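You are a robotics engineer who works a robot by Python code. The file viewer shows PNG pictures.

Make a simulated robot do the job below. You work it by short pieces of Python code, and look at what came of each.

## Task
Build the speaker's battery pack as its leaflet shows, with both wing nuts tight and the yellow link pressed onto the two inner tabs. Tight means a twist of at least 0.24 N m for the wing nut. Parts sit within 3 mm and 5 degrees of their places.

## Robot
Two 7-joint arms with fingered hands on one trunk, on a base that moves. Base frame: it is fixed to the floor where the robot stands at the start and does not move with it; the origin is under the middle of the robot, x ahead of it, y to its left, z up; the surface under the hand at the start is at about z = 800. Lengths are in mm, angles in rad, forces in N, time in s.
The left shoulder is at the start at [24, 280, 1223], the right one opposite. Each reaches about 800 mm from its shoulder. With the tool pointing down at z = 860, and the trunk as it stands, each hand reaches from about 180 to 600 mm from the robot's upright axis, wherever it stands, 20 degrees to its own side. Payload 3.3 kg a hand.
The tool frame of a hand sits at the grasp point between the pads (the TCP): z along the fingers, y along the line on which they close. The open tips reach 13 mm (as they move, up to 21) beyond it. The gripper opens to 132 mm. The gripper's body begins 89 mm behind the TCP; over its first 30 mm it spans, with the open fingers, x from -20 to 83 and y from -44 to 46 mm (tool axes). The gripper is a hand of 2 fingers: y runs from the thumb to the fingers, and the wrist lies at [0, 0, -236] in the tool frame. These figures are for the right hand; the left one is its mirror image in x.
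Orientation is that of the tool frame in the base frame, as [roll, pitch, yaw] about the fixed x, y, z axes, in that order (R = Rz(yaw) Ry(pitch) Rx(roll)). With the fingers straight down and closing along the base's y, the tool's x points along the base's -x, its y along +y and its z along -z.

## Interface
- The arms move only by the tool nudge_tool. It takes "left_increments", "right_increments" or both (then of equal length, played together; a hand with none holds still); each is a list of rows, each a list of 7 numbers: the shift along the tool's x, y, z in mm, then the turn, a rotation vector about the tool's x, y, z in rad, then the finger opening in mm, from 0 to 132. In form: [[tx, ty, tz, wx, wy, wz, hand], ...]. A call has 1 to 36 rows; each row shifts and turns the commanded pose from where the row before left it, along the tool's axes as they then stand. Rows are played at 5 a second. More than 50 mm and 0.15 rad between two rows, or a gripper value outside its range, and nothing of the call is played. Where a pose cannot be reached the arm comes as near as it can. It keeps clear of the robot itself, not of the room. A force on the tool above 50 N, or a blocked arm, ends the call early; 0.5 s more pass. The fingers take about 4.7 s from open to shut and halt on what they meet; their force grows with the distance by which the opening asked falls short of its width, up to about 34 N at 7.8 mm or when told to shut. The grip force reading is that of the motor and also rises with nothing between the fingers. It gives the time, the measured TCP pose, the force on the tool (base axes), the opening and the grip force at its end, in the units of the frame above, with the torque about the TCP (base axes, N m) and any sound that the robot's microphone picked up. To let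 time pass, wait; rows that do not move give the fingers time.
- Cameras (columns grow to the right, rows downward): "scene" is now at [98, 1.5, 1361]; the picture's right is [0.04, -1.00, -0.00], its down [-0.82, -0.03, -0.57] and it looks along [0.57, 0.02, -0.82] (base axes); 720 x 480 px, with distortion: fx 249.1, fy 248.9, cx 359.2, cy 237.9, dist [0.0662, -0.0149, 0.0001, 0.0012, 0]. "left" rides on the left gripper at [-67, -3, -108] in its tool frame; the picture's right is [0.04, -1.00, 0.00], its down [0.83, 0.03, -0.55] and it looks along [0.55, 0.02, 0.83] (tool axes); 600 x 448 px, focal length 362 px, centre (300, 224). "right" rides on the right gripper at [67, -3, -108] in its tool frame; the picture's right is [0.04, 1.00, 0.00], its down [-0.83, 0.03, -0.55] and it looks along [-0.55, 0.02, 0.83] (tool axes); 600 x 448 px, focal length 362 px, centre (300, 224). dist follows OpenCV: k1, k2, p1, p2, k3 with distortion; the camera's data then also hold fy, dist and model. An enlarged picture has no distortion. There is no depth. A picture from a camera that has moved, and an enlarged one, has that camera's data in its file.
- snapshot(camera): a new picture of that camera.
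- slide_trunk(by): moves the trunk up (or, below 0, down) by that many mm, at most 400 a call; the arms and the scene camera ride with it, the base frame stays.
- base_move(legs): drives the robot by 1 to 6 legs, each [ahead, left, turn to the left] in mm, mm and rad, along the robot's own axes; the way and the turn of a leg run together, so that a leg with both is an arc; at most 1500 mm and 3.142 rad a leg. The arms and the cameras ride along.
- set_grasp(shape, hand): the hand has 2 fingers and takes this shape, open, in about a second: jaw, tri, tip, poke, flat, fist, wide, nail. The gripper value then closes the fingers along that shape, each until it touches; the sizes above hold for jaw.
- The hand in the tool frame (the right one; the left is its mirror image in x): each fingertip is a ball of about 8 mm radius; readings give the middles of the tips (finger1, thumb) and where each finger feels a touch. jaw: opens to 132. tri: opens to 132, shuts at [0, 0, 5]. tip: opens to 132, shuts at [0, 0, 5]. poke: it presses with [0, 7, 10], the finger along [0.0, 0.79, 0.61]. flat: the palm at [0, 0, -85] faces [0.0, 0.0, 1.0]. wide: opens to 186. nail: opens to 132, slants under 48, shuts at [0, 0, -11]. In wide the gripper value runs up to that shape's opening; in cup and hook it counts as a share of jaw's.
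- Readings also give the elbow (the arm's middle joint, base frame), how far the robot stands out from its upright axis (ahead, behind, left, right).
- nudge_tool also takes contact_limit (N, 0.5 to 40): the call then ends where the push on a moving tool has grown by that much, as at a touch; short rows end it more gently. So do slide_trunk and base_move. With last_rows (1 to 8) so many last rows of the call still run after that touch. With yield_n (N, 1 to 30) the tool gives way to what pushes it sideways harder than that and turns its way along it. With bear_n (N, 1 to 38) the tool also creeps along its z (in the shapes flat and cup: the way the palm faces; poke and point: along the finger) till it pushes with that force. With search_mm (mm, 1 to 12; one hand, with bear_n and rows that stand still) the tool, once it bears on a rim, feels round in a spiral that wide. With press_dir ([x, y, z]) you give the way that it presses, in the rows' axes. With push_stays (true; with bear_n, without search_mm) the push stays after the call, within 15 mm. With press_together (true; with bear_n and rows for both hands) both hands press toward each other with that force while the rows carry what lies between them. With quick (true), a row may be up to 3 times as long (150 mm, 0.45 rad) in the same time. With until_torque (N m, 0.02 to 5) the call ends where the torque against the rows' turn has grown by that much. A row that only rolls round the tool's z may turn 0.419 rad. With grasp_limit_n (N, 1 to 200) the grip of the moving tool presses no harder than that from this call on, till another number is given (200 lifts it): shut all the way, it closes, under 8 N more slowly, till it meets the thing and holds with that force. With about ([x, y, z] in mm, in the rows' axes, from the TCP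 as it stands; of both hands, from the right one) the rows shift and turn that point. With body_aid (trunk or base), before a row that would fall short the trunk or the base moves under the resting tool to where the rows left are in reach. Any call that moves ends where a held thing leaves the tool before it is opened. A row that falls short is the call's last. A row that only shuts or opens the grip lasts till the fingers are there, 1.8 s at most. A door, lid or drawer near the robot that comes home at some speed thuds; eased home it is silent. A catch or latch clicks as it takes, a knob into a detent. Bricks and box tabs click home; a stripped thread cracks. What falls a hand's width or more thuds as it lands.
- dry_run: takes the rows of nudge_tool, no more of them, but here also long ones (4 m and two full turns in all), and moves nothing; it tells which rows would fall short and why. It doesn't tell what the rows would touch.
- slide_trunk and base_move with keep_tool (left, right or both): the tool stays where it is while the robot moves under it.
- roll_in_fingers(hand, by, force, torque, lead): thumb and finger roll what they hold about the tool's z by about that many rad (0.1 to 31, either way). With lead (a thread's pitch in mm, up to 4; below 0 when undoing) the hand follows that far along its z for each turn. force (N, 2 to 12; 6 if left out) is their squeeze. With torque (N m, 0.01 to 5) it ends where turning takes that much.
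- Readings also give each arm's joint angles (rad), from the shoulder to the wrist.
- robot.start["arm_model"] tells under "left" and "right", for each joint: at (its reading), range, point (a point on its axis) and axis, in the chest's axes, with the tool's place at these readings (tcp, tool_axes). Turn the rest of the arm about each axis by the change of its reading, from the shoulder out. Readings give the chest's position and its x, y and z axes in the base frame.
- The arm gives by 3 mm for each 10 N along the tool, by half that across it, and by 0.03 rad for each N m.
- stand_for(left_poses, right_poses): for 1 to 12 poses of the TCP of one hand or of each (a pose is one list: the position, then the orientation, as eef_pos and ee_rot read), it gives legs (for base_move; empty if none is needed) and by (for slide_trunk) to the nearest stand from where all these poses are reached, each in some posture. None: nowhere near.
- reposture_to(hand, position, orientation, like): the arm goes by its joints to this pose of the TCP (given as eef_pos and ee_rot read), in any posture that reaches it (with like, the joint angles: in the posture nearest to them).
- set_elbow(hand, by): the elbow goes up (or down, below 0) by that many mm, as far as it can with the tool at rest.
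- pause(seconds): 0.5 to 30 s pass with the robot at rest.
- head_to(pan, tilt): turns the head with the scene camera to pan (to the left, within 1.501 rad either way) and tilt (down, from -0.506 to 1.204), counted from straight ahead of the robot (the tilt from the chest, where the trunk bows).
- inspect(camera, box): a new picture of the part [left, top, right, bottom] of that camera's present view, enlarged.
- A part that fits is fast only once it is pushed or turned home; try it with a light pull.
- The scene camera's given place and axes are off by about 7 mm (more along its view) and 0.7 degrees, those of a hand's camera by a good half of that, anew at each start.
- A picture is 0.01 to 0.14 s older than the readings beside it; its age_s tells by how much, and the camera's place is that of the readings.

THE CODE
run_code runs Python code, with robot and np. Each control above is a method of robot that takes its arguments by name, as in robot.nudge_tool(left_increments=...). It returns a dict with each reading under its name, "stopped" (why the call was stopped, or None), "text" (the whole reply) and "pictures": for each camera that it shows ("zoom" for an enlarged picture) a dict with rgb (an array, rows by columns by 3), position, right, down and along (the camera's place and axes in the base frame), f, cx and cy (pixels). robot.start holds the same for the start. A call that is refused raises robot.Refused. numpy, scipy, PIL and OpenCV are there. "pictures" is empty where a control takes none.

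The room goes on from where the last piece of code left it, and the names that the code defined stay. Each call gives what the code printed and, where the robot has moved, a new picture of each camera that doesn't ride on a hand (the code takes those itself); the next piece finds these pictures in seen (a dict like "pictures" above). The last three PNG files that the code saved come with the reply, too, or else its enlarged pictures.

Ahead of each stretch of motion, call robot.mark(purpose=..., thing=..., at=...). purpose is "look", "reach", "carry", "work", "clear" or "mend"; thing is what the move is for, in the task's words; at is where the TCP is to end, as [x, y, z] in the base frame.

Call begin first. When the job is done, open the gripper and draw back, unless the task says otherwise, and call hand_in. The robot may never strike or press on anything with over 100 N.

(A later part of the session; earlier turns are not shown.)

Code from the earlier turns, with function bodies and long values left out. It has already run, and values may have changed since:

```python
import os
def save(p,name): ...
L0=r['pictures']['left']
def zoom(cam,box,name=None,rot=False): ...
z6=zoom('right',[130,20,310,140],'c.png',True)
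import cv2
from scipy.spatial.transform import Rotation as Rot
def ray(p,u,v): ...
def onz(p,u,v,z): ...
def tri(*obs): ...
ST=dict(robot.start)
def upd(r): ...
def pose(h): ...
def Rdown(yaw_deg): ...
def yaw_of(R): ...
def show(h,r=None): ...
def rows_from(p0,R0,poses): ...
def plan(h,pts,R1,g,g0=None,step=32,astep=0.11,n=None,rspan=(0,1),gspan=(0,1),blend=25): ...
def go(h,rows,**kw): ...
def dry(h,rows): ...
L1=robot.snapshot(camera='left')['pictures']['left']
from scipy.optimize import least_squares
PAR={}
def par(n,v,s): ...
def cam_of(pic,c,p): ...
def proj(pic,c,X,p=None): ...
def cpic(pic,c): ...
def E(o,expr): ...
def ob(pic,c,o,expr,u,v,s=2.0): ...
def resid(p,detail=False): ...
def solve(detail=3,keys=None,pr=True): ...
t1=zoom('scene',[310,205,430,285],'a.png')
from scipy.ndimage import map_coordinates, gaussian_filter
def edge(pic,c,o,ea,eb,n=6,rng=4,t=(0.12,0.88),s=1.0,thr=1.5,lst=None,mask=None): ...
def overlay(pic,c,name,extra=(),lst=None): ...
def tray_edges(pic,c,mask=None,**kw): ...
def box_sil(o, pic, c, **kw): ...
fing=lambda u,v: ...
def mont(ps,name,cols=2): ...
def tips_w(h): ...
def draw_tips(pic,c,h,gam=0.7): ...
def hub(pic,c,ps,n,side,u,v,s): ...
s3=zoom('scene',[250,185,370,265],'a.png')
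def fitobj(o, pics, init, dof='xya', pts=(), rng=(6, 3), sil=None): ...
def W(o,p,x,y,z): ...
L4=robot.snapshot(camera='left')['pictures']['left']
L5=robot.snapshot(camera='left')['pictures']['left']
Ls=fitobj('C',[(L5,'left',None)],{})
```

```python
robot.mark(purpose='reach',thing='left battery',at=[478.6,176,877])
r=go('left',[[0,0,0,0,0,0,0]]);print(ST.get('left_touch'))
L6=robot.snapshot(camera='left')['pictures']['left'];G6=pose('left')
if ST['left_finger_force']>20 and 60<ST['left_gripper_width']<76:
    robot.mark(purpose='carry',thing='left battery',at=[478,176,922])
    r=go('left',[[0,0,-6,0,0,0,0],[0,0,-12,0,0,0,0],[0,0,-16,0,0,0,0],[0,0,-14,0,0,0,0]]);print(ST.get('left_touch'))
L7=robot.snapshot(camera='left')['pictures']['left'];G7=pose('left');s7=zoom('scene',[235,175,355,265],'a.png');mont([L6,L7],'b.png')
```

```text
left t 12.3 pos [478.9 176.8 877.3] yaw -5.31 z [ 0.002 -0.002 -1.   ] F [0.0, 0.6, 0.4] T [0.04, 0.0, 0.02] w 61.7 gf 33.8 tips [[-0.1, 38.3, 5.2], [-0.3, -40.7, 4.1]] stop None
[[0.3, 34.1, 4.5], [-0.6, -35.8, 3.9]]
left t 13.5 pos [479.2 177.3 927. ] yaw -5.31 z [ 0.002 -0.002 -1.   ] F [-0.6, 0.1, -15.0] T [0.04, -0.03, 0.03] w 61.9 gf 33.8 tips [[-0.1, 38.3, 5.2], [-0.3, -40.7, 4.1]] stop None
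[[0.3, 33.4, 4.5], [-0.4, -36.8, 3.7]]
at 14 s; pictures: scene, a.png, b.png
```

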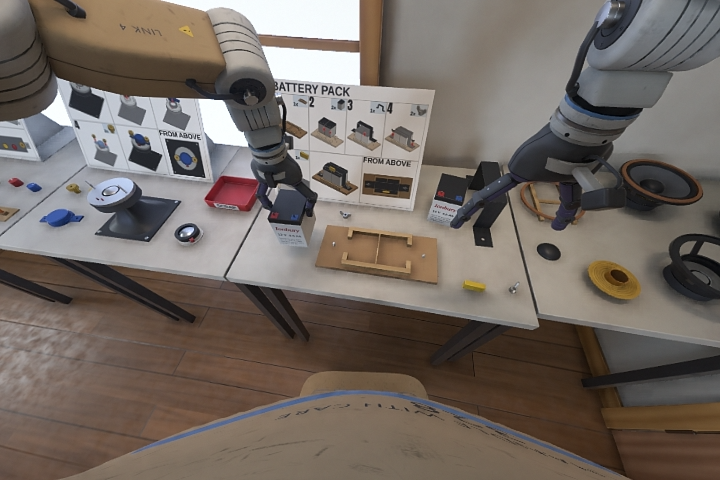

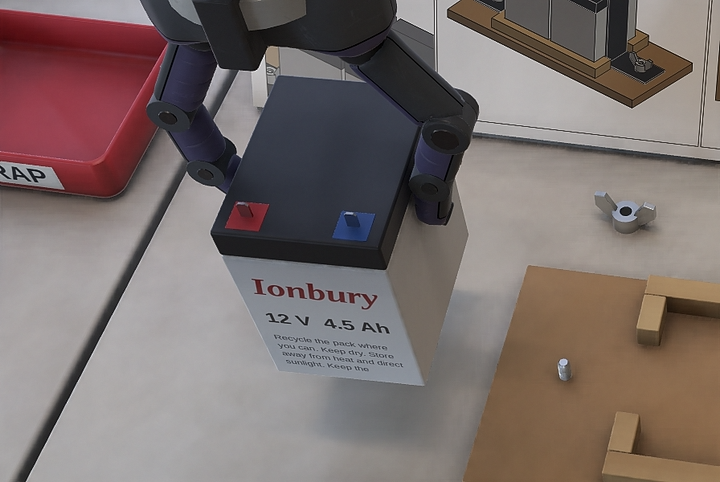

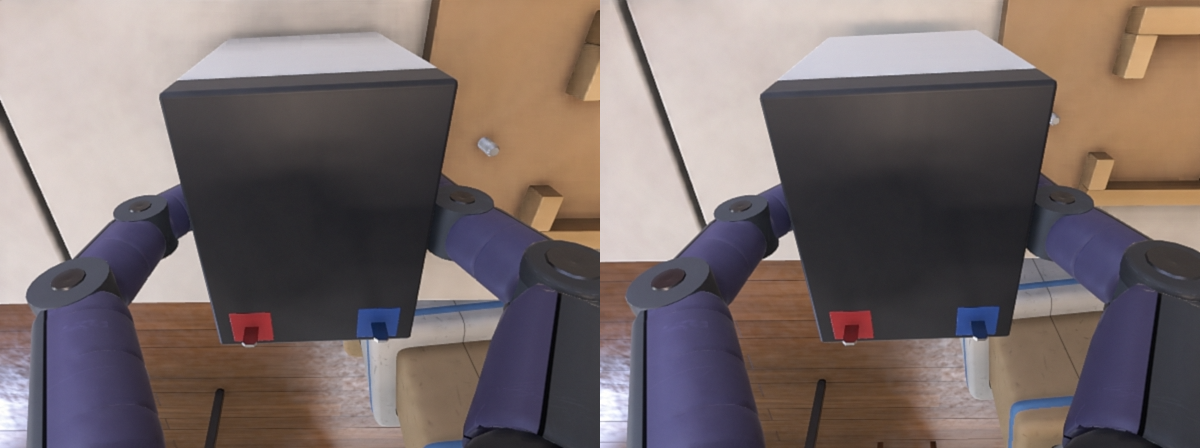

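```python
pk=E('T','0,37,0')(PAR);Tyaw=np.degrees(PAR['Ta']);print(pk,Tyaw)
tg=[pk[0],pk[1]+1,909]
robot.mark(purpose='carry',thing='left battery',at=[pk[0],pk[1]+1,889])
r=go('left',plan('left',[[tg[0],tg[1],925],tg],Rdown(Tyaw),0,step=24,blend=20))
s8=zoom('scene',[305,195,425,285],'a.png');L8=robot.snapshot(camera='left')['pictures']['left'];save(L8,'b.png');R8=zoom('right',[400,90,600,260],'c.png');G8=pose('left')
```

```text
[453.509   9.458 799.811] -7.6282020698698165
left t 16.3 pos [456.1  35.  926.4] yaw -7.08 z [ 0.007 -0.003 -1.   ] F [-0.3, -1.0, -14.0] T [0.0, 0.0, -0.04] w 61.9 gf 34.0 tips [[-0.1, 38.3, 5.2], [-0.3, -40.7, 4.1]] stop None
at 16 s; pictures: scene, a.png, b.png, c.png
```

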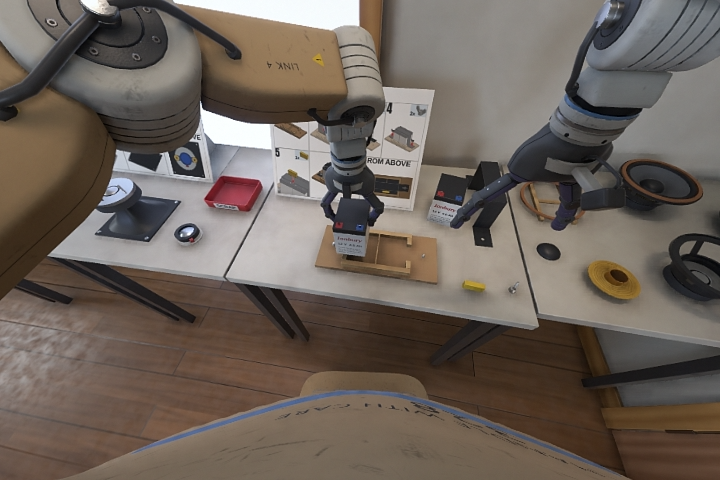

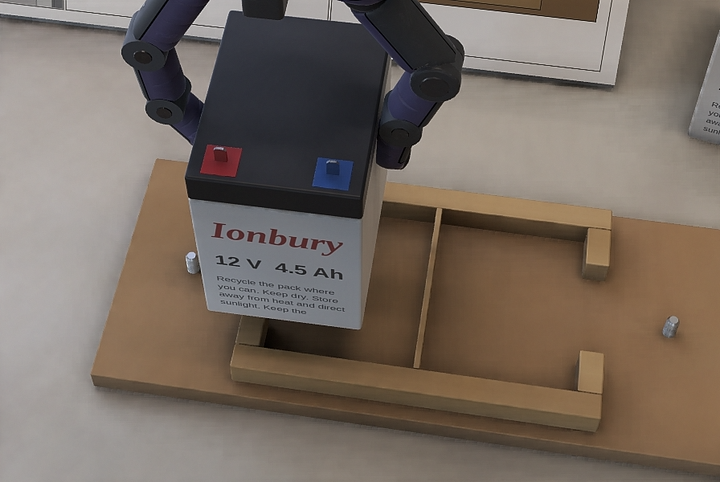

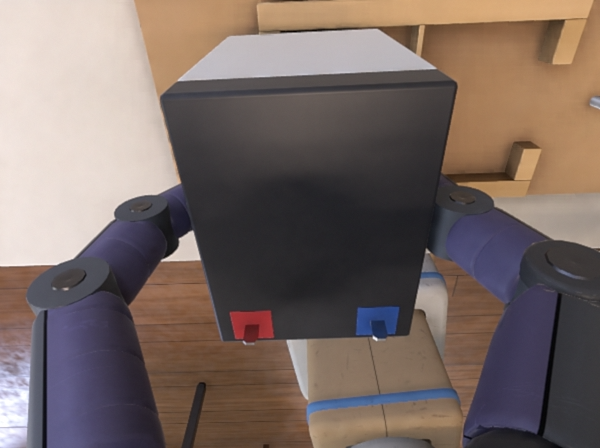

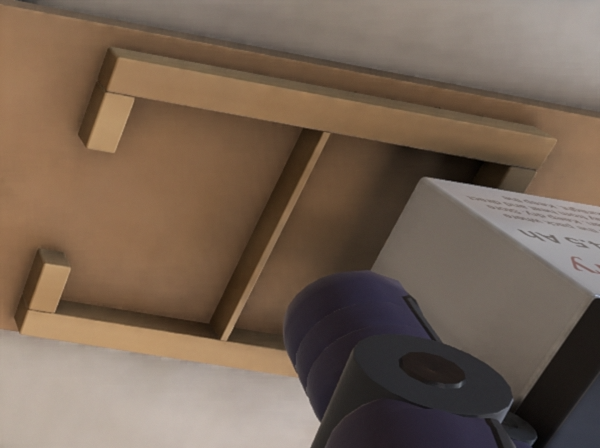

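```python
print(r['text'])
dry('left',[[0,0,0,0,0,0,0]])
```

```text
t: 16.3
left_eef_pos: [456.1, 35.0, 926.4]
left_ee_rot: [-3.139, 0.007, 3.018]
left_contact_force: [-0.3, -1.0, -14.0]
left_ft_torque: [0.0, 0.0, -0.04]
left_gripper_width: 61.9
left_finger_force: 34.0
left_shape: jaw
left_fingertips: [[-0.1, 38.3, 5.2], [-0.3, -40.7, 4.1]]
left_touch: [[-0.1, 33.5, 5.0], [0.4, -37.3, 4.1]]
left_joint angles: [1.861, -0.281, -2.194, 0.956, -1.11, 0.593, -1.965]
left_elbow: [289.5, 178.2, 1278.6]
left hand out of reach, approached as far as the arm can: row 8 (row 8: the arm would meet the robot's body; short by 14.0 mm and 0.0 rad)
right_eef_pos: [352.1, -210.9, 1052.3]
right_ee_rot: [3.14, -0.001, -3.141]
right_contact_force: [-0.1, 0.1, 0.6]
right_ft_torque: [0.04, -0.02, 0.0]
right_gripper_width: 132.2
right_finger_force: 0.1
right_shape: jaw
right_fingertips: [[0.4, 74.4, 5.3], [0.0, -74.3, 5.3]]
right_joint angles: [2.152, 0.504, -1.761, 1.972, -1.461, 0.482, 1.449]
right_elbow: [250.1, -397.4, 1359.5]
left joints allow a turn about the tool's z of: [0.524, -1.047]
trunk travel left (down, up): [-504.0, 257.0]
robot x, y, heading: [0.8, -1.3, -0.002]
stands out: [547.0, 280.0, 343.0, 459.0]
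chest position: [9.7, -1.0, 1222.3]
chest axes: [[0.9997, 0.0, -0.0242], [0.0, 1.0, 0.001], [0.0242, -0.001, 0.9997]]
head pan, tilt: [0.037, 0.956]
every row is in reach
left fingertips at the last pose, as now bent (base frame): [[462.0, 72.0, 920.0], [452.0, -6.0, 921.0]]
at 16 s; pictures: scene
```

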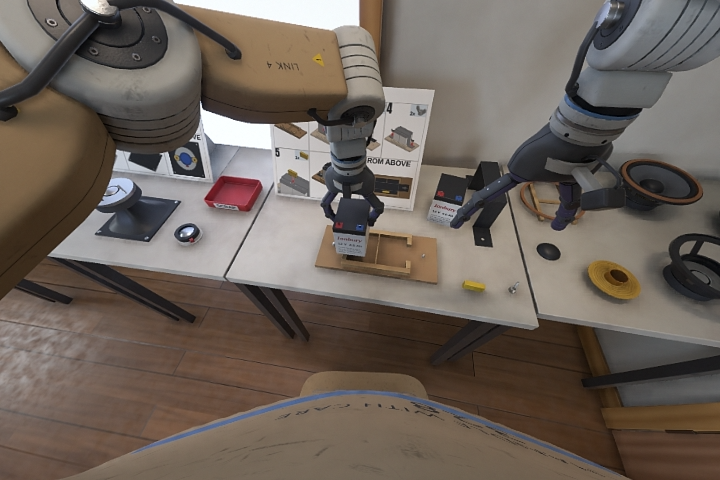

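```python
def P6(p,yaw): return [*map(float,p),*map(float,Rdown(yaw).as_euler('xyz'))]
print('nut1',onz(cpic(t1,'scene'),213,58,810),'nut2',onz(cpic(z6,'right'),599-499,447-259,810),'link',onz(cpic(z6,'right'),599-172,447-226,820))
LP=[P6([453.5,10,889],-7.6),P6([453.5,10,960],-7.6)]
LN=[P6([570,62,806],-20),P6([464,87,825],-7.6)]
RP=[P6([594,-216,877],70),P6([443.7,-64,889],82.4),P6([615,-322,885],83),P6([448.6,-27,1010],-7.6),P6([448.6,-27,897],-7.6),P6([355,-340,806],-20),P6([433,-141,825],-7.6),P6([365,-255,812],78),P6([413,-22,925],82.4)]
for nm,kw in dict(a=dict(left_poses=LP),b=dict(left_poses=LP+LN),c=dict(right_poses=RP),d=dict(left_poses=LP+LN,right_poses=RP)).items():
    print(nm,robot.stand_for(**kw)['text'])
dry('left',plan('left',[[453.5,10,915],[453.5,10,889]],Rdown(Tyaw),0))
AM=robot.start['arm_model']
def fk(h,q):
    m=AM[h];R=np.eye(3);t=np.zeros(3);pts=[]
    for i in range(7):
        a=np.array(m['axis'][i]);p=np.array(m['point'][i]);pts.append(R@p+t)
        Ri=cv2.Rodrigues(a/np.linalg.norm(a)*(q[i]-m['at'][i]))[0];t=t+R@(p-Ri@p);R=R@Ri
    return R@np.array(m['tcp'])+t,R@np.array(m['tool_axes']).T,np.array(pts)
def ik(h,p,R,q0,chest=None,w=0.02):
    C=np.array(ST['chest position']) if chest is None else np.array(chest);A=np.array(ST['chest axes']).T
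    pl=A.T@(np.array(p)-C);Rl=A.T@R.as_matrix();lo,hi=np.array(AM[h]['range']).T
    def f(q):
        x,M,_=fk(h,q);return np.r_[(x-pl)/100,cv2.Rodrigues(Rl.T@M)[0].ravel()*2,w*(q-q0)]
    s=least_squares(f,np.clip(q0,lo+1e-3,hi-1e-3),bounds=(lo,hi));x,M,pts=fk(h,s.x)
    return s.x,np.linalg.norm(s.fun[:6])*100,C+A@pts[3]
for h in('left','right'):
    x,M,pts=fk(h,ST[h+'_joint angles']);print(np.array(ST['chest position'])+np.array(ST['chest axes']).T@x,ST[h+'_eef_pos'])
for dz in(0,-60,-120,-180):
    ch=np.array(ST['chest position'])+[0,0,dz];print('dz',dz)
    for h,PS in(('left',LP+LN),('right',RP)):
        for q in PS:
            s=ik(h,q[:3],Rot.from_euler('xyz',q[3:]),np.array([2.1,.5,-2,1.7,-1.2,.5,-1.5 if h=='left' else .5]),ch);print(h,np.array(q[:3]),s[0].round(2),round(s[1],1),s[2].round())
```

```text
nut1 [571.818  64.15  810.   ] nut2 [ 356.858 -337.385  810.   ] link [ 359.148 -248.019  820.   ]
a legs: [[75.0, 0.0, 0.0]]
by: 0.0
b legs: [[150.0, 0.0, 0.0]]
by: -100.0
c legs: [[150.0, 0.0, 0.0]]
by: 0.0
d legs: [[150.0, 0.0, 0.0]]
by: 0.0
left hand would fall short: row 1, 2, 3, 4 (row 1: the arm would meet the robot's body; short by 6.0 mm and 0.0 rad; no clear posture reaches the last pose from here; it does with the base 100.0 mm ahead and 0.0 to the left; it does with the tool turned by [-0.262, 0.035, 0.0] rad about the base axes; with body_aid the robot looks for a place from which the rows are in reach)
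left fingertips at the last pose, as now bent (base frame): [[459.0, 47.0, 883.0], [449.0, -31.0, 884.0]]
[453.05   35.795 929.884] [456.1, 35.0, 926.4]
[ 347.295 -209.503 1055.975] [352.1, -210.9, 1052.3]
dz 0
left [453.5  10.  889. ] [ 1.77 -0.4  -2.37  0.83 -0.95  0.68 -1.88] 2.8 [ 285.  148. 1250.]
left [453.5  10.  960. ] [ 1.98 -0.4  -2.4   0.93 -0.89  0.85 -1.79] 0.5 [ 274.  149. 1303.]
left [570.  62. 806.] [ 1.43 -0.34 -2.57  0.35 -0.74  0.68 -2.32] 47.3 [ 288.  169. 1157.]
left [464.  87. 825.] [ 1.67 -0.21 -2.42  0.95 -0.84  0.52 -1.94] 0.1 [ 307.  201. 1223.]
right [ 594. -216.  877.] [ 1.59 -0.09 -2.57  0.4  -0.87  0.82 -0.35] 29.9 [ 314. -239. 1200.]
right [443.7 -64.  889. ] [ 1.84 -0.19 -2.3   1.15 -0.93  0.52 -0.01] 0.1 [ 303. -204. 1275.]
right [ 615. -322.  885.] [ 1.59  0.09 -2.57  0.37 -0.85  0.82 -0.76] 40.2 [ 317. -291. 1200.]
right [ 448.6  -27.  1010. ] [ 2.   -0.34 -2.14  0.83 -1.3   0.76  1.29] 0.1 [ 275. -160. 1316.]
right [448.6 -27.  897. ] [ 1.72 -0.33 -2.12  0.8  -1.21  0.5   1.31] 0.1 [ 293. -163. 1243.]
right [ 355. -340.  806.] [ 1.64  0.79 -2.16  1.79 -1.02 -0.08  1.31] 0.0 [ 247. -471. 1218.]
right [ 433. -141.  825.] [ 1.59  0.11 -2.03  1.25 -1.14  0.14  1.3 ] 0.0 [ 317. -287. 1210.]
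right [ 365. -255.  812.] [ 1.73  0.48 -2.29  1.79 -0.91 -0.01 -0.1 ] 0.0 [ 293. -396. 1241.]
right [413. -22. 925.] [ 1.93 -0.26 -2.19  1.22 -0.99  0.54  0.1 ] 0.1 [ 290. -184. 1300.]
dz -60
left [453.5  10.  889. ] [ 1.95 -0.4  -2.4   0.91 -0.9   0.82 -1.81] 0.7 [ 276.  149. 1236.]
left [453.5  10.  960. ] [ 2.16 -0.4  -2.46  0.98 -0.77  1.01 -1.7 ] 0.9 [ 257.  150. 1284.]
left [570.  62. 806.] [ 1.57 -0.35 -2.57  0.4  -0.81  0.78 -2.32] 39.2 [ 293.  167. 1134.]
left [464.  87. 825.] [ 1.82 -0.16 -2.33  1.07 -0.93  0.56 -1.94] 0.1 [ 306.  212. 1207.]
right [ 594. -216.  877.] [ 1.73 -0.09 -2.57  0.46 -0.96  0.89 -0.39] 28.1 [ 314. -240. 1178.]
right [443.7 -64.  889. ] [ 1.99 -0.17 -2.25  1.2  -0.99  0.62 -0.01] 0.1 [ 293. -209. 1256.]
right [ 615. -322.  885.] [ 1.72  0.09 -2.57  0.42 -0.96  0.87 -0.82] 39.4 [ 317. -292. 1178.]
right [ 448.6  -27.  1010. ] [ 2.18 -0.4  -2.32  0.81 -1.21  1.05  1.32] 0.2 [ 253. -148. 1291.]
right [448.6 -27.  897. ] [ 1.87 -0.32 -2.09  0.84 -1.28  0.6   1.31] 0.1 [ 288. -166. 1223.]
right [ 355. -340.  806.] [ 1.82  0.83 -2.14  1.91 -1.14  0.01  1.38] 0.0 [ 237. -479. 1196.]
right [ 433. -141.  825.] [ 1.73  0.14 -1.99  1.36 -1.21  0.22  1.36] 0.0 [ 316. -296. 1192.]
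right [ 365. -255.  812.] [ 1.87  0.53 -2.22  1.9  -1.02  0.08 -0.05] 0.0 [ 282. -408. 1220.]
right [413. -22. 925.] [ 2.08 -0.24 -2.15  1.24 -1.04  0.67  0.09] 0.1 [ 277. -187. 1279.]
dz -120
left [453.5  10.  889. ] [ 2.12 -0.4  -2.44  0.97 -0.81  0.98 -1.73] 0.8 [ 261.  150. 1217.]
left [453.5  10.  960. ] [ 2.32 -0.4  -2.57  1.   -0.52  1.19 -1.52] 2.4 [ 237.  152. 1259.]
left [570.  62. 806.] [ 1.71 -0.35 -2.57  0.46 -0.87  0.88 -2.32] 35.3 [ 294.  166. 1112.]
left [464.  87. 825.] [ 1.96 -0.15 -2.29  1.13 -0.99  0.65 -1.94] 0.1 [ 298.  217. 1188.]
right [ 594. -216.  877.] [ 1.86 -0.08 -2.57  0.51 -1.03  0.95 -0.42] 30.5 [ 310. -241. 1156.]
right [443.7 -64.  889. ] [ 2.13 -0.18 -2.25  1.2  -1.01  0.76 -0.03] 0.1 [ 277. -208. 1233.]
right [ 615. -322.  885.] [ 1.85  0.1  -2.57  0.47 -1.05  0.9  -0.87] 42.7 [ 313. -294. 1155.]
right [ 448.6  -27.  1010. ] [ 2.38 -0.4  -2.54  0.9  -0.78  1.32  1.64] 0.4 [ 227. -152. 1271.]
right [448.6 -27.  897. ] [ 2.02 -0.35 -2.16  0.82 -1.3   0.79  1.29] 0.1 [ 273. -159. 1200.]
right [ 355. -340.  806.] [ 1.99  0.85 -2.11  1.98 -1.25  0.14  1.43] 0.0 [ 225. -483. 1170.]
right [ 433. -141.  825.] [ 1.87  0.16 -1.95  1.41 -1.28  0.32  1.38] 0.0 [ 309. -300. 1173.]
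right [ 365. -255.  812.] [ 2.02  0.56 -2.15  1.97 -1.12  0.2  -0.02] 0.0 [ 267. -416. 1196.]
right [413. -22. 925.] [ 2.23 -0.26 -2.17  1.21 -1.04  0.84  0.07] 0.1 [ 256. -183. 1254.]
dz -180
left [453.5  10.  889. ] [ 2.29 -0.4  -2.55  1.   -0.55  1.16 -1.55] 2.1 [ 240.  152. 1194.]
left [453.5  10.  960. ] [ 2.4  -0.4  -2.57  0.91 -0.58  1.33 -1.59] 7.1 [ 223.  152. 1216.]
left [570.  62. 806.] [ 1.85 -0.34 -2.57  0.51 -0.9   0.98 -2.31] 35.4 [ 291.  168. 1089.]
left [464.  87. 825.] [ 2.1  -0.15 -2.3   1.13 -1.02  0.79 -1.95] 0.1 [ 283.  215. 1165.]
right [ 594. -216.  877.] [ 1.99 -0.07 -2.57  0.56 -1.09  1.   -0.45] 36.8 [ 301. -244. 1133.]
right [443.7 -64.  889. ] [ 2.28 -0.21 -2.32  1.16 -0.98  0.96 -0.04] 0.1 [ 254. -199. 1206.]
right [ 615. -322.  885.] [ 1.97  0.1  -2.57  0.51 -1.13  0.93 -0.91] 49.9 [ 304. -295. 1130.]
right [ 448.6  -27.  1010. ] [ 2.48 -0.39 -2.57  0.86 -0.75  1.44  1.63] 10.9 [ 209. -155. 1233.]
right [448.6 -27.  897. ] [ 2.2  -0.4  -2.35  0.82 -1.18  1.09  1.34] 0.2 [ 250. -148. 1175.]
right [ 355. -340.  806.] [ 2.14  0.85 -2.07  1.99 -1.36  0.29  1.43] 0.0 [ 211. -483. 1141.]
right [ 433. -141.  825.] [ 2.    0.15 -1.92  1.39 -1.36  0.45  1.35] 0.0 [ 297. -297. 1150.]
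right [ 365. -255.  812.] [ 2.16  0.58 -2.09  1.98 -1.21  0.36 -0.02] 0.0 [ 249. -418. 1170.]
right [413. -22. 925.] [ 2.39 -0.3  -2.28  1.15 -0.96  1.07  0.07] 0.1 [ 227. -173. 1225.]
at 16 s; pictures: scene
```

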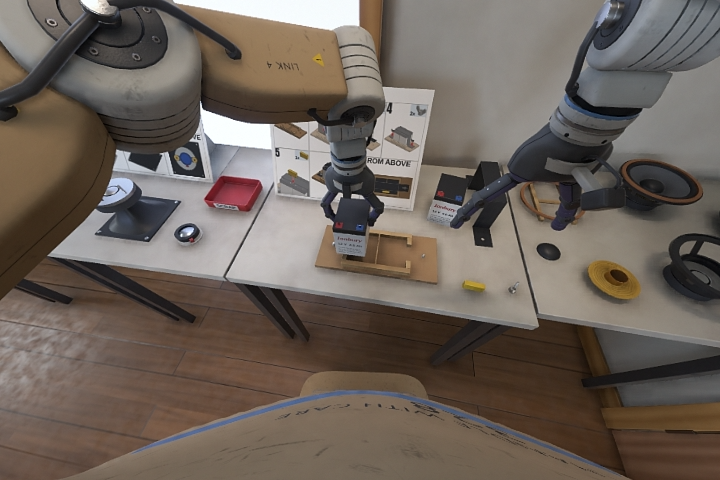

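```python
print('box1',tri((L0,348,252),(L1,424,343)));print('box2',tri((L0,337,173),(L1,420,252)));print('box3',tri((L0,329,118),(L1,403,186)))
sc=robot.start['pictures']['scene']
for z in(100,200,300): print(z,'base front',onz(sc,365,372,z),onz(sc,305,380,z),onz(sc,424,384,z),onz(L0,229,85,z),onz(L1,282,235,z),onz(L0,417,85,z))
print('legs',onz(sc,305,340,0),onz(sc,292,338,0),onz(sc,436,365,0),onz(sc,465,330,500),onz(sc,480,322,700))
print('edge',onz(sc,227,279,800),onz(sc,538,325,800),onz(sc,360,300,800))
for z in(1000,1100,1200): print(z,'chest',onz(sc,360,391,z),onz(L0,330,381,z))
zoom('scene',[220,260,560,430],'a.png')
for dx,dy in((150,0),(150,-30),(120,-30)):
    ch=np.array(ST['chest position'])+[dx,dy,0];print('d',dx,dy)
    for h,PS in(('left',LP+LN),('right',RP)):
        for q in PS:
            s=ik(h,q[:3],Rot.from_euler('xyz',q[3:]),np.array([2.1,.5,-2,1.7,-1.2,.5,-1.5 if h=='left' else .5]),ch);print(h,np.array(q[:3]),s[0].round(2),round(s[1],1),s[2].round())
```

```text
box1 (array([ 38.54 ,  -7.874, 728.465]), [10.17, 10.17])
box2 (array([129.224,  -3.595, 609.419]), [1.55, 1.55])
box3 (array([173.882,  -1.234, 440.526]), [0.61, 0.61])
100 base front [254.824 -16.851 100.   ] [216.355 243.426 100.   ] [ 221.417 -271.297  100.   ] [173.737 261.905 100.   ] [-220.527  243.662  100.   ] [ 151.794 -276.218  100.   ]
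200 base front [242.388 -15.395 200.   ] [206.969 224.241 200.   ] [ 211.63  -249.664  200.   ] [195.456 242.259 200.   ] [-149.468  244.484  200.   ] [ 175.537 -246.208  200.   ]
300 base front [229.951 -13.94  300.   ] [197.583 205.055 300.   ] [ 201.843 -228.03   300.   ] [217.174 222.613 300.   ] [-78.408 245.306 300.   ] [ 199.28  -216.198  300.   ]
legs [399.593 292.419   0.   ] [407.414 360.732   0.   ] [ 312.106 -360.345    0.   ] [ 341.257 -337.556  500.   ] [ 306.74  -300.974  700.   ]
edge [356.745 332.778 800.   ] [ 275.555 -374.812  800.   ] [313.247   8.059 800.   ]
1000 chest [ 122.714    1.926 1000.   ] [ 123.978   34.821 1000.   ]
1100 chest [ 115.868    1.808 1100.   ] [ 279.189   42.539 1100.   ]
1200 chest [ 109.022    1.69  1200.   ] [ 434.399   50.258 1200.   ]
d 150 0
left [453.5  10.  889. ] [ 1.83 -0.21 -1.98  1.67 -1.09  0.19 -1.4 ] 0.0 [ 449.  195. 1279.]
left [453.5  10.  960. ] [ 2.01 -0.16 -1.87  1.72 -1.14  0.35 -1.37] 0.0 [ 437.  206. 1330.]
left [570.  62. 806.] [ 1.65 -0.21 -2.34  1.13 -0.85  0.36 -2.03] 0.1 [ 456.  200. 1220.]
left [464.  87. 825.] [ 1.69  0.01 -2.11  1.78 -1.02 -0.01 -1.54] 0.0 [ 467.  258. 1236.]
right [ 594. -216.  877.] [ 1.84  0.28 -2.26  1.46 -0.98  0.31 -0.03] 0.0 [ 457. -338. 1277.]
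right [443.7 -64.  889. ] [ 1.85 -0.04 -2.    1.9  -1.08  0.11  0.47] 0.0 [ 459. -244. 1285.]
right [ 615. -322.  885.] [ 1.91  0.44 -2.44  1.37 -0.9   0.42 -0.5 ] 0.0 [ 440. -387. 1288.]
right [ 448.6  -27.  1010. ] [ 2.04 -0.07 -1.69  1.78 -1.33  0.4   2.01] 0.1 [ 437. -232. 1344.]
right [448.6 -27.  897. ] [ 1.75 -0.11 -1.85  1.74 -1.25  0.11  1.98] 0.1 [ 459. -220. 1262.]
right [ 355. -340.  806.] [ 1.65  1.01 -2.34  2.37 -1.01 -0.47  1.56] 0.1 [ 348. -516. 1213.]
right [ 433. -141.  825.] [ 1.61  0.22 -2.03  2.02 -1.15 -0.17  1.89] 0.1 [ 465. -319. 1216.]
right [ 365. -255.  812.] [ 1.61  0.58 -2.25  2.39 -1.07 -0.45  0.32] 0.1 [ 431. -422. 1211.]
right [413. -22. 925.] [ 1.94 -0.16 -1.88  1.91 -1.11  0.2   0.63] 0.0 [ 444. -207. 1311.]
d 150 -30
left [453.5  10.  889. ] [ 1.84 -0.11 -1.99  1.78 -1.09  0.15 -1.4 ] 0.0 [ 456.  193. 1281.]
left [453.5  10.  960. ] [ 2.01 -0.06 -1.87  1.84 -1.14  0.32 -1.37] 0.0 [ 442.  205. 1333.]
left [570.  62. 806.] [ 1.66 -0.11 -2.32  1.23 -0.86  0.3  -2.07] 0.0 [ 463.  198. 1225.]
left [464.  87. 825.] [ 1.69  0.1  -2.13  1.85 -1.02 -0.05 -1.57] 0.0 [ 467.  257. 1237.]
right [ 594. -216.  877.] [ 1.83  0.2  -2.24  1.42 -0.98  0.32  0.02] 0.0 [ 461. -345. 1275.]
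right [443.7 -64.  889. ] [ 1.85 -0.13 -1.99  1.8  -1.08  0.15  0.48] 0.0 [ 454. -246. 1284.]
right [ 615. -322.  885.] [ 1.9   0.38 -2.41  1.38 -0.91  0.41 -0.43] 0.0 [ 446. -401. 1287.]
right [ 448.6  -27.  1010. ] [ 2.03 -0.17 -1.68  1.65 -1.35  0.41  1.98] 0.1 [ 432. -232. 1339.]
right [448.6 -27.  897. ] [ 1.74 -0.21 -1.83  1.61 -1.27  0.14  1.96] 0.1 [ 452. -222. 1258.]
right [ 355. -340.  806.] [ 1.62  0.86 -2.31  2.4  -1.02 -0.49  1.74] 0.1 [ 382. -517. 1209.]
right [ 433. -141.  825.] [ 1.6   0.12 -2.    1.95 -1.17 -0.15  1.93] 0.1 [ 467. -320. 1212.]
right [ 365. -255.  812.] [ 1.6   0.44 -2.22  2.37 -1.08 -0.43  0.45] 0.1 [ 448. -415. 1209.]
right [413. -22. 925.] [ 1.94 -0.26 -1.88  1.79 -1.11  0.25  0.61] 0.0 [ 436. -210. 1309.]
d 120 -30
left [453.5  10.  889. ] [ 1.84 -0.11 -2.02  1.65 -1.07  0.21 -1.51] 0.0 [ 426.  193. 1281.]
left [453.5  10.  960. ] [ 2.01 -0.07 -1.92  1.71 -1.14  0.36 -1.49] 0.0 [ 413.  203. 1331.]
left [570.  62. 806.] [ 1.65 -0.18 -2.42  1.04 -0.81  0.45 -2.12] 0.1 [ 429.  180. 1217.]
left [464.  87. 825.] [ 1.7   0.09 -2.15  1.73 -1.    0.02 -1.67] 0.0 [ 437.  254. 1239.]
right [ 594. -216.  877.] [ 1.82  0.11 -2.32  1.22 -0.94  0.44 -0.05] 0.0 [ 434. -322. 1270.]
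right [443.7 -64.  889. ] [ 1.85 -0.13 -2.03  1.68 -1.06  0.2   0.37] 0.0 [ 424. -246. 1284.]
right [ 615. -322.  885.] [ 1.87  0.28 -2.5   1.18 -0.84  0.55 -0.46] 0.1 [ 425. -373. 1280.]
right [ 448.6  -27.  1010. ] [ 2.02 -0.19 -1.72  1.5  -1.37  0.43  1.84] 0.0 [ 403. -229. 1335.]
right [448.6 -27.  897. ] [ 1.74 -0.22 -1.85  1.47 -1.27  0.17  1.83] 0.0 [ 422. -221. 1256.]
right [ 355. -340.  806.] [ 1.63  0.85 -2.26  2.3  -1.03 -0.4   1.67] 0.1 [ 354. -514. 1213.]
right [ 433. -141.  825.] [ 1.6   0.13 -1.99  1.82 -1.16 -0.1   1.8 ] 0.1 [ 437. -323. 1213.]
right [ 365. -255.  812.] [ 1.64  0.47 -2.22  2.26 -1.04 -0.35  0.32] 0.0 [ 416. -421. 1219.]
right [413. -22. 925.] [ 1.94 -0.25 -1.92  1.68 -1.1   0.29  0.5 ] 0.0 [ 408. -213. 1308.]
at 16 s; pictures: a.png
```

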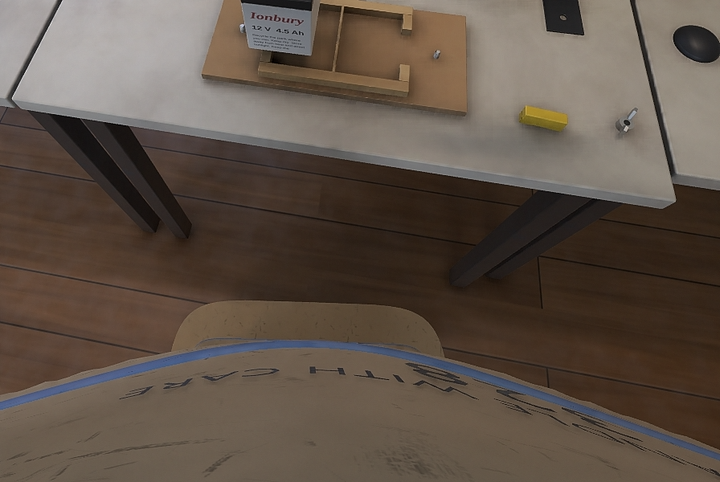

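```python
robot.mark(purpose='carry',thing='left battery',at=[456,35,926])
r=upd(robot.base_move(legs=[[125,-25,0]],keep_tool='left'));print(r['text'])
rows=plan('left',[[453.5,10.5,915],[453.5,10.5,889]],Rdown(Tyaw),0);dry('left',rows)
print(robot.stand_for(left_poses=LP+LN,right_poses=RP)['text'])
L9=robot.snapshot(camera='left')['pictures']['left'];save(L9,'b.png')
```

```text
t: 19.7
left_eef_pos: [455.5, 37.7, 926.4]
left_ee_rot: [-3.141, -0.001, 3.025]
left_contact_force: [0.1, -0.1, -14.9]
left_ft_torque: [-0.01, -0.01, -0.02]
left_gripper_width: 61.9
left_finger_force: 33.7
left_shape: jaw
left_fingertips: [[-0.1, 38.3, 5.2], [-0.3, -40.7, 4.1]]
left_touch: [[0.2, 33.4, 4.3], [0.4, -36.7, 4.0]]
left_joint angles: [1.864, 0.009, -1.868, 1.778, -1.229, 0.206, -1.499]
left_elbow: [427.2, 233.1, 1295.1]
right_eef_pos: [476.4, -234.4, 1053.2]
right_ee_rot: [3.139, -0.003, -3.139]
right_contact_force: [-0.3, 0.0, -0.8]
right_ft_torque: [-0.04, 0.03, 0.0]
right_gripper_width: 132.2
right_finger_force: 0.0
right_shape: jaw
right_fingertips: [[0.4, 74.4, 5.3], [0.0, -74.3, 5.3]]
right_joint angles: [2.15, 0.504, -1.763, 1.97, -1.461, 0.482, 1.445]
right_elbow: [379.9, -417.9, 1362.2]
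trunk travel left (down, up): [-504.0, 257.0]
robot x, y, heading: [119.9, -23.0, 0.006]
stands out: [422.0, 309.0, 338.0, 459.0]
chest position: [133.6, -25.4, 1222.3]
chest axes: [[0.9997, 0.0041, -0.0233], [-0.0041, 1.0, 0.0008], [0.0233, -0.0007, 0.9997]]
head pan, tilt: [0.037, 0.956]
every row is in reach
left fingertips at the last pose, as now bent (base frame): [[459.0, 48.0, 884.0], [448.0, -31.0, 885.0]]
legs: None
by: None
at 20 s; pictures: scene, b.png
```

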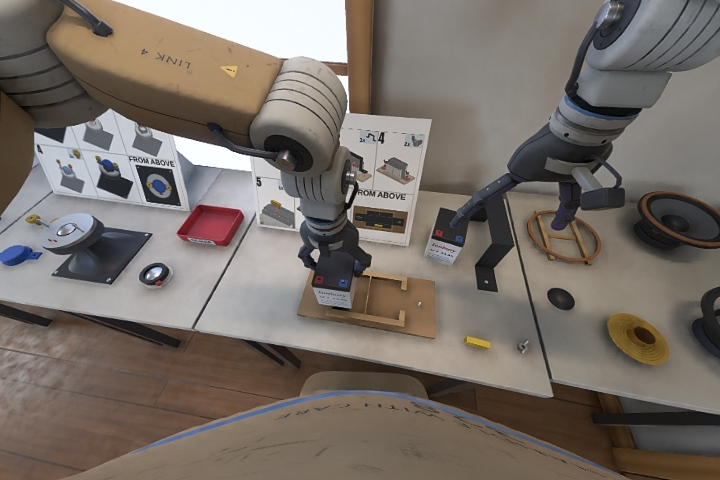

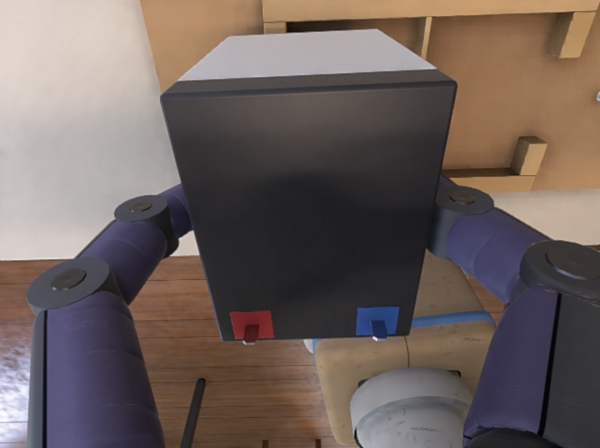

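```python
def hull_mask(pic,c,pts,pad=8):
    h=cv2.convexHull(proj(pic,c,np.array(pts)).astype(np.float32))
    return lambda u,v: cv2.pointPolygonTest(h,(float(u),float(v)),True)>-pad
def bat_pts(o): return [E(o,f'{a}*BL,{b}*BW,{c}*BH')(PAR) for a in(-1,1) for b in(-1,1) for c in(0,1)]
def hand_mask(pic):
    im=np.asarray(pic['rgb']).astype(float);im=gaussian_filter(im,(1,1,0))
    m=((im[...,2]>im[...,0]*1.08)&(im.mean(2)<140))|(im.max(2)<38)
    m=cv2.dilate(m.astype(np.uint8),np.ones((11,11),np.uint8))
    return lambda u,v: m[int(round(v)),int(round(u))]>0
def anym(*ms): return lambda u,v: any(m(u,v) for m in ms if m)
def tray_edges(pic,c,mask=None,rng=3,**kw):
    h='bt+fh';L=[]
    for sx in('-',''):
        for sy_ in('-',''):
            L+= [(f'{sx}ix,{sy_}4,{h}',f'{sx}ix,{sy_}iy,{h}',4),(f'{sx}fx,0,{h}',f'{sx}fx,{sy_}fy,{h}',4),
                 (f'{sx}gx,{sy_}iy,{h}',f'{sx}ix,{sy_}iy,{h}',3),(f'{sx}gx,{sy_}fy,{h}',f'{sx}fx,{sy_}fy,{h}',3)]
        L+=[(f'-ix,{sx}dv,{h}',f'ix,{sx}dv,{h}',5),(f'{sx}bx,-by,bt',f'{sx}bx,-90,bt',4),(f'{sx}bx,by,bt',f'{sx}bx,90,bt',4),(f'-bx,{sx}by,bt',f'bx,{sx}by,bt',6)]
    for a,b,n in L: edge(pic,c,'T',a,b,n,rng=rng,t=(0.15,0.85),mask=mask,**kw)
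def shifted(pic,x):
    q=dict(pic);M=cv2.Rodrigues(np.array(x[3:],float))[0]
    q['position']=np.array(pic['position'])+x[:3]
    for k in('right','down','along'): q[k]=M@np.array(pic[k])
    return q
def localize(pic,c,mask=None,rng=(5,3,2),pts=(),fn=None,sp=1.0,sa=0.002):
    x=np.zeros(6);sg=np.array([sp]*3+[sa]*3)
    for rg in rng:
        L=[];q=shifted(pic,x*sg);(fn or tray_edges)(q,c,mask=mask,rng=rg,lst=L)
        def f(x):
            q=shifted(pic,x*sg);out=list(x)
            for _,_,fa,fb,uvs,s,l in L:
                a,b=proj(q,c,np.array([fa(PAR),fb(PAR)]));d=(b-a)/np.linalg.norm(b-a);out+=list((uvs-a)@np.array([-d[1],d[0]])/s)
            for X,u,v in pts: out+=list((proj(q,c,X)[0]-[u,v])/0.7)
            return np.array(out)
        s=least_squares(f,x,loss='cauchy');x=s.x
    q=shifted(pic,x*sg);q['_L']=[(q,)+l[1:] for l in L]
    print('loc',c,(x*sg)[:3].round(2),(x*sg)[3:].round(4)*1000,'med',np.median(abs(s.fun[6:])).round(2),len(s.fun)-6)
    return q
def inT(X):
    a=PAR['Ta'];d=np.array(X)-[PAR['Tx'],PAR['Ty'],PAR['zt']];return Rot.from_euler('z',-a).apply(d)
def fromT(v): return Rot.from_euler('z',PAR['Ta']).apply(v)
robot.mark(purpose='carry',thing='left battery',at=[453.5,10.5,889])
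r=go('left',plan('left',[[453.5,10.5,909]],Rdown(Tyaw),0,step=16))
def meas_C():
    p,R=pose('left');PAR.update(Cx=p[0],Cy=p[1]-1,Cz=p[2]-877.8,Ca=np.radians(yaw_of(R)),Cp=0,Cq=0)
    s=zoom('scene',[290,240,445,345]);l=zoom('left',[120,0,600,358])
    s=localize(s,'scene',anym(hull_mask(s,'scene',bat_pts('C')),hand_mask(s)));l=localize(l,'left',anym(hull_mask(l,'left',bat_pts('C')),hand_mask(l)))
    ms=lambda u,v: v<200
    for pics in([(l,'left',None)],[(s,'scene',ms),(l,'left',None)]):
        Ls=fitobj('C',pics,{},'xyzapq',rng=(7,4,2));print('bottom centre in tray',inT(E('C','0,0,0')(PAR)),'dyaw',np.degrees(PAR['Ca']-PAR['Ta']))
    overlay(s,'scene','a.png',lst=Ls+s['_L']);overlay(l,'left','b.png',lst=Ls+l['_L'])
    return s,l
s10,l10=meas_C()
```

```text
left t 21.9 pos [453.1  10.4 908.7] yaw -7.71 z [-0.004  0.006 -1.   ] F [-0.9, -0.3, -14.8] T [0.02, -0.06, 0.01] w 61.9 gf 34.4 tips [[-0.1, 38.3, 5.2], [-0.2, -42.1, 4.6]] stop None
loc scene [ 0.15 -0.07  0.35] [-0.1 -0.5  0.2] med 0.12 56
loc left [ 0.82 -0.62 -0.44] [-1.4 -0.3 -0.6] med 0.18 23
C {'x': 454.4, 'y': 9.52, 'z': 29.82, 'a': np.float64(-7.75), 'p': np.float64(0.3), 'q': np.float64(-0.67)} med 0.31 36
bottom centre in tray [ 0.875 37.181 29.818] dyaw -0.12588033252685696
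C {'x': 454.21, 'y': 9.31, 'z': 29.72, 'a': np.float64(-7.85), 'p': np.float64(0.13), 'q': np.float64(-0.58)} med 0.62 53
bottom centre in tray [ 0.709 36.948 29.718] dyaw -0.22165667733698838
at 22 s; pictures: scene, a.png, b.png
```

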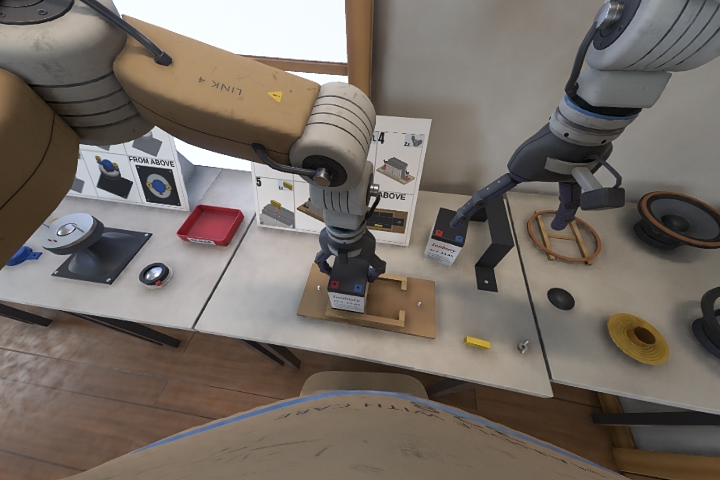

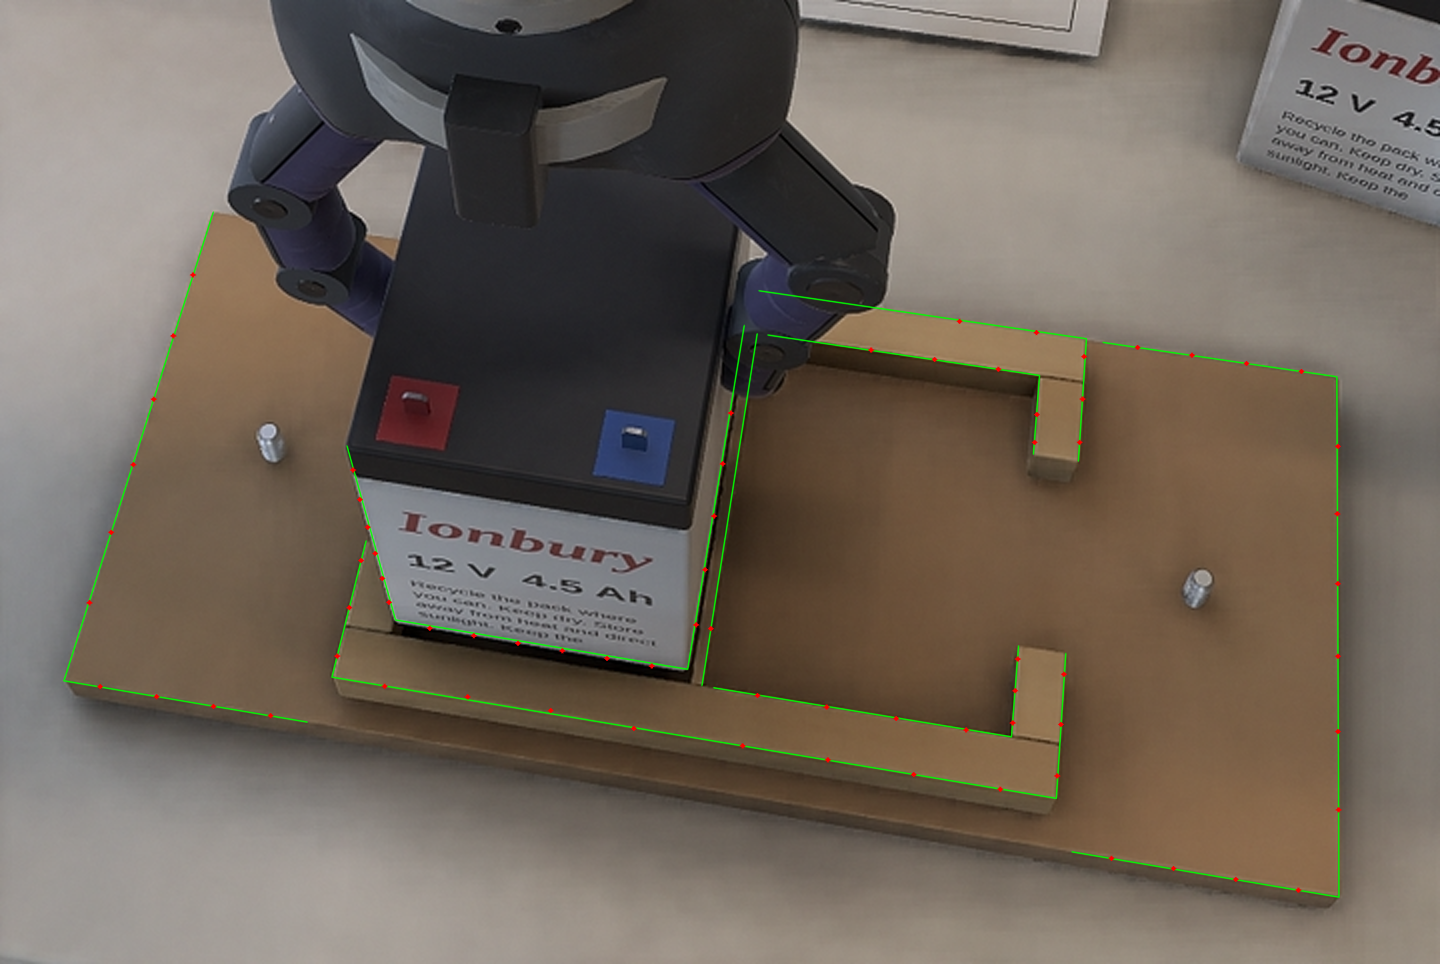

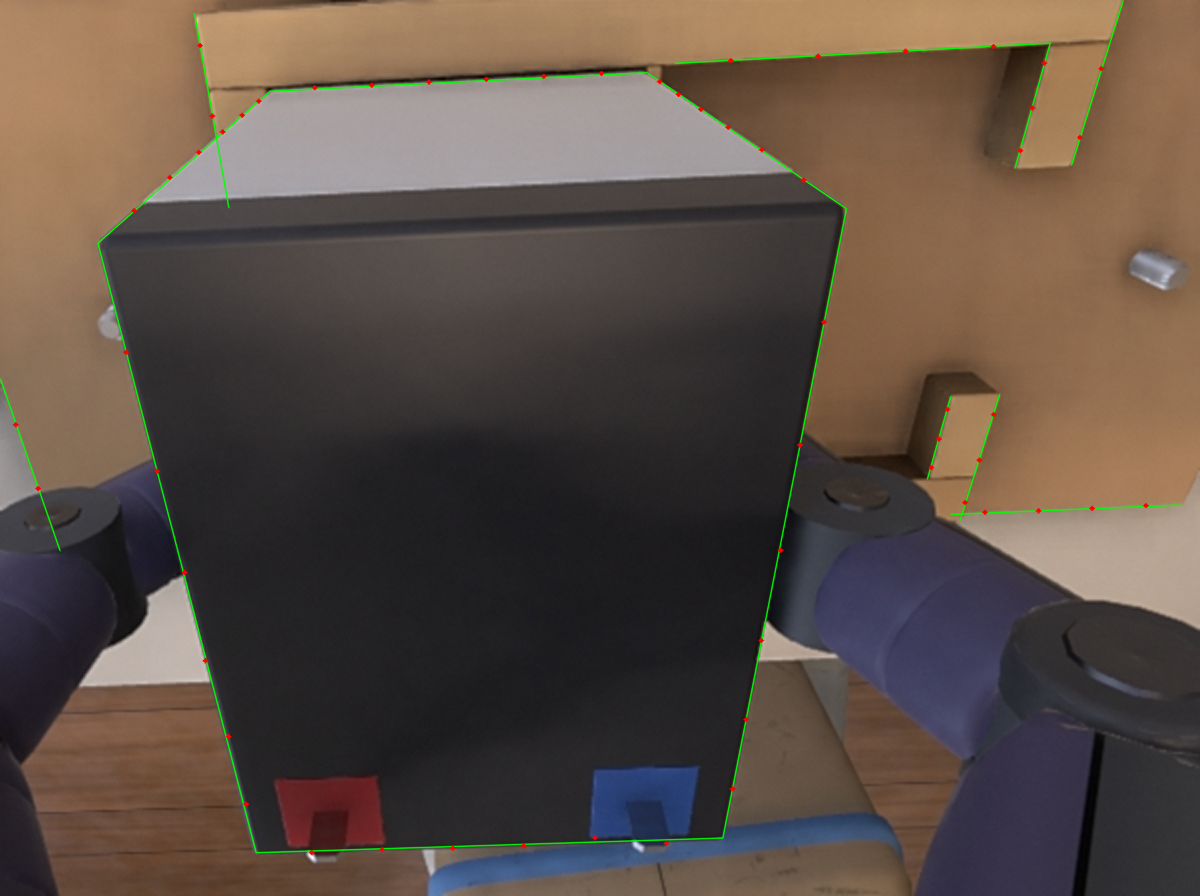

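```python
def rel_rows(h,steps,g):
    # steps: list of (world shift, world rotvec), cumulative from the present pose
    p0,R0=pose(h)
    return rows_from(p0,R0,[(p0+np.array(d,float),Rot.from_rotvec(w)*R0,g[i] if hasattr(g,'__len__') else g) for i,(d,w) in enumerate(steps)])
w=fromT(np.radians([-0.15,0.55,0.17]));d=fromT([-0.0,0.15,0])
robot.mark(purpose='carry',thing='left battery',at=[453.1,10.5,889])
r=go('left',rel_rows('left',[(d+[0,0,-z],w) for z in(2,4,6.5,10,14,17,19,21,23)],0),contact_limit=9)
print(r['text'][:100]);L11=robot.snapshot(camera='left')['pictures']['left'];save(L11,'b.png');s11=zoom('scene',[290,240,445,345],'a.png')
```

```text
left t 23.5 pos [453.4  10.8 904.2] yaw -7.82 z [-0.013 -0.005 -1.   ] F [-0.4, 0.1, -11.9] T [-0.02, -0.02, -0.01] w 61.6 gf 34.2 tips [[-0.1, 38.3, 5.2], [-0.3, -41.1, 3.8]] stop stopped in row 6 (left hand): the force on the tool changed by as much as was asked; the commanded pose now lies on the row's line, as far along as the tool got
t: 23.5
left_eef_pos: [453.4, 10.8, 904.2]
left_ee_rot: [-3.135, -0.012, 3.005]
left_contact_force:
at 23 s; pictures: scene, b.png, a.png
```

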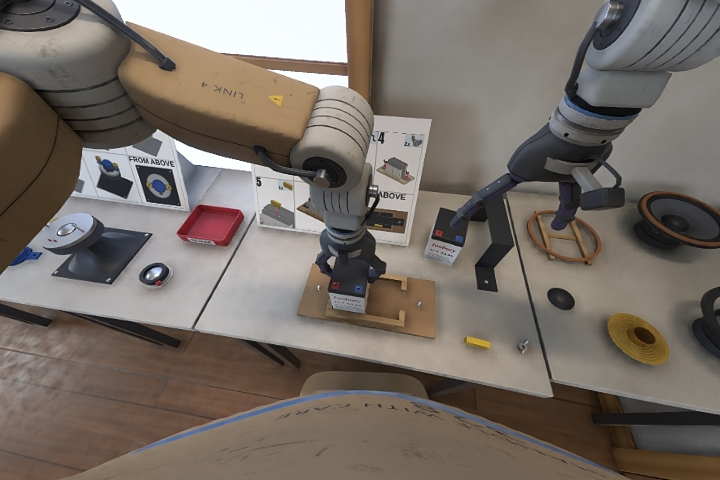

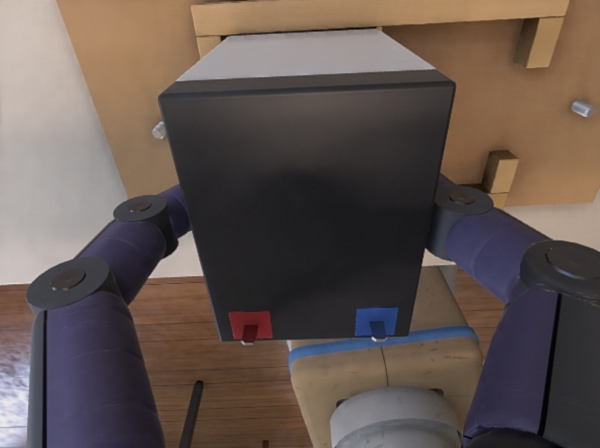

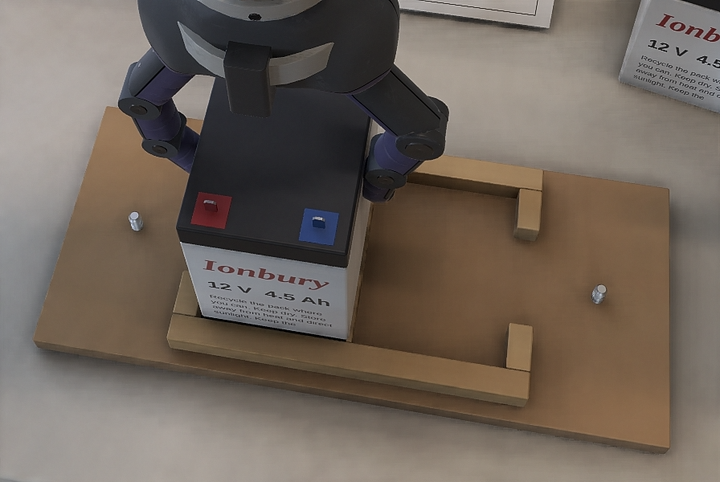

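```python
s11,l11=meas_C()
a=zoom('left',[190,0,290,75]);b=zoom('left',[330,0,430,75]);mont([a,b],'a.png');zoom('scene',[318,288,378,328],'b.png');os.utime('b.png')
```

```text
loc scene [ 0.22 -0.08  0.26] [-0.1 -0.5 -0. ] med 0.14 54
loc left [-0.12  0.23 -0.64] [-0.5  0.5 -1.6] med 0.24 21
C {'x': 453.63, 'y': 7.55, 'z': 25.74, 'a': np.float64(-7.75), 'p': np.float64(-0.54), 'q': np.float64(-0.24)} med 0.31 36
bottom centre in tray [ 0.372 35.126 25.74 ] dyaw -0.12656412042189066
C {'x': 453.44, 'y': 7.34, 'z': 25.66, 'a': np.float64(-7.87), 'p': np.float64(-0.71), 'q': np.float64(-0.15)} med 0.55 54
bottom centre in tray [ 0.211 34.89  25.66 ] dyaw -0.23999070522521607
at 23 s; pictures: a.png, b.png
```

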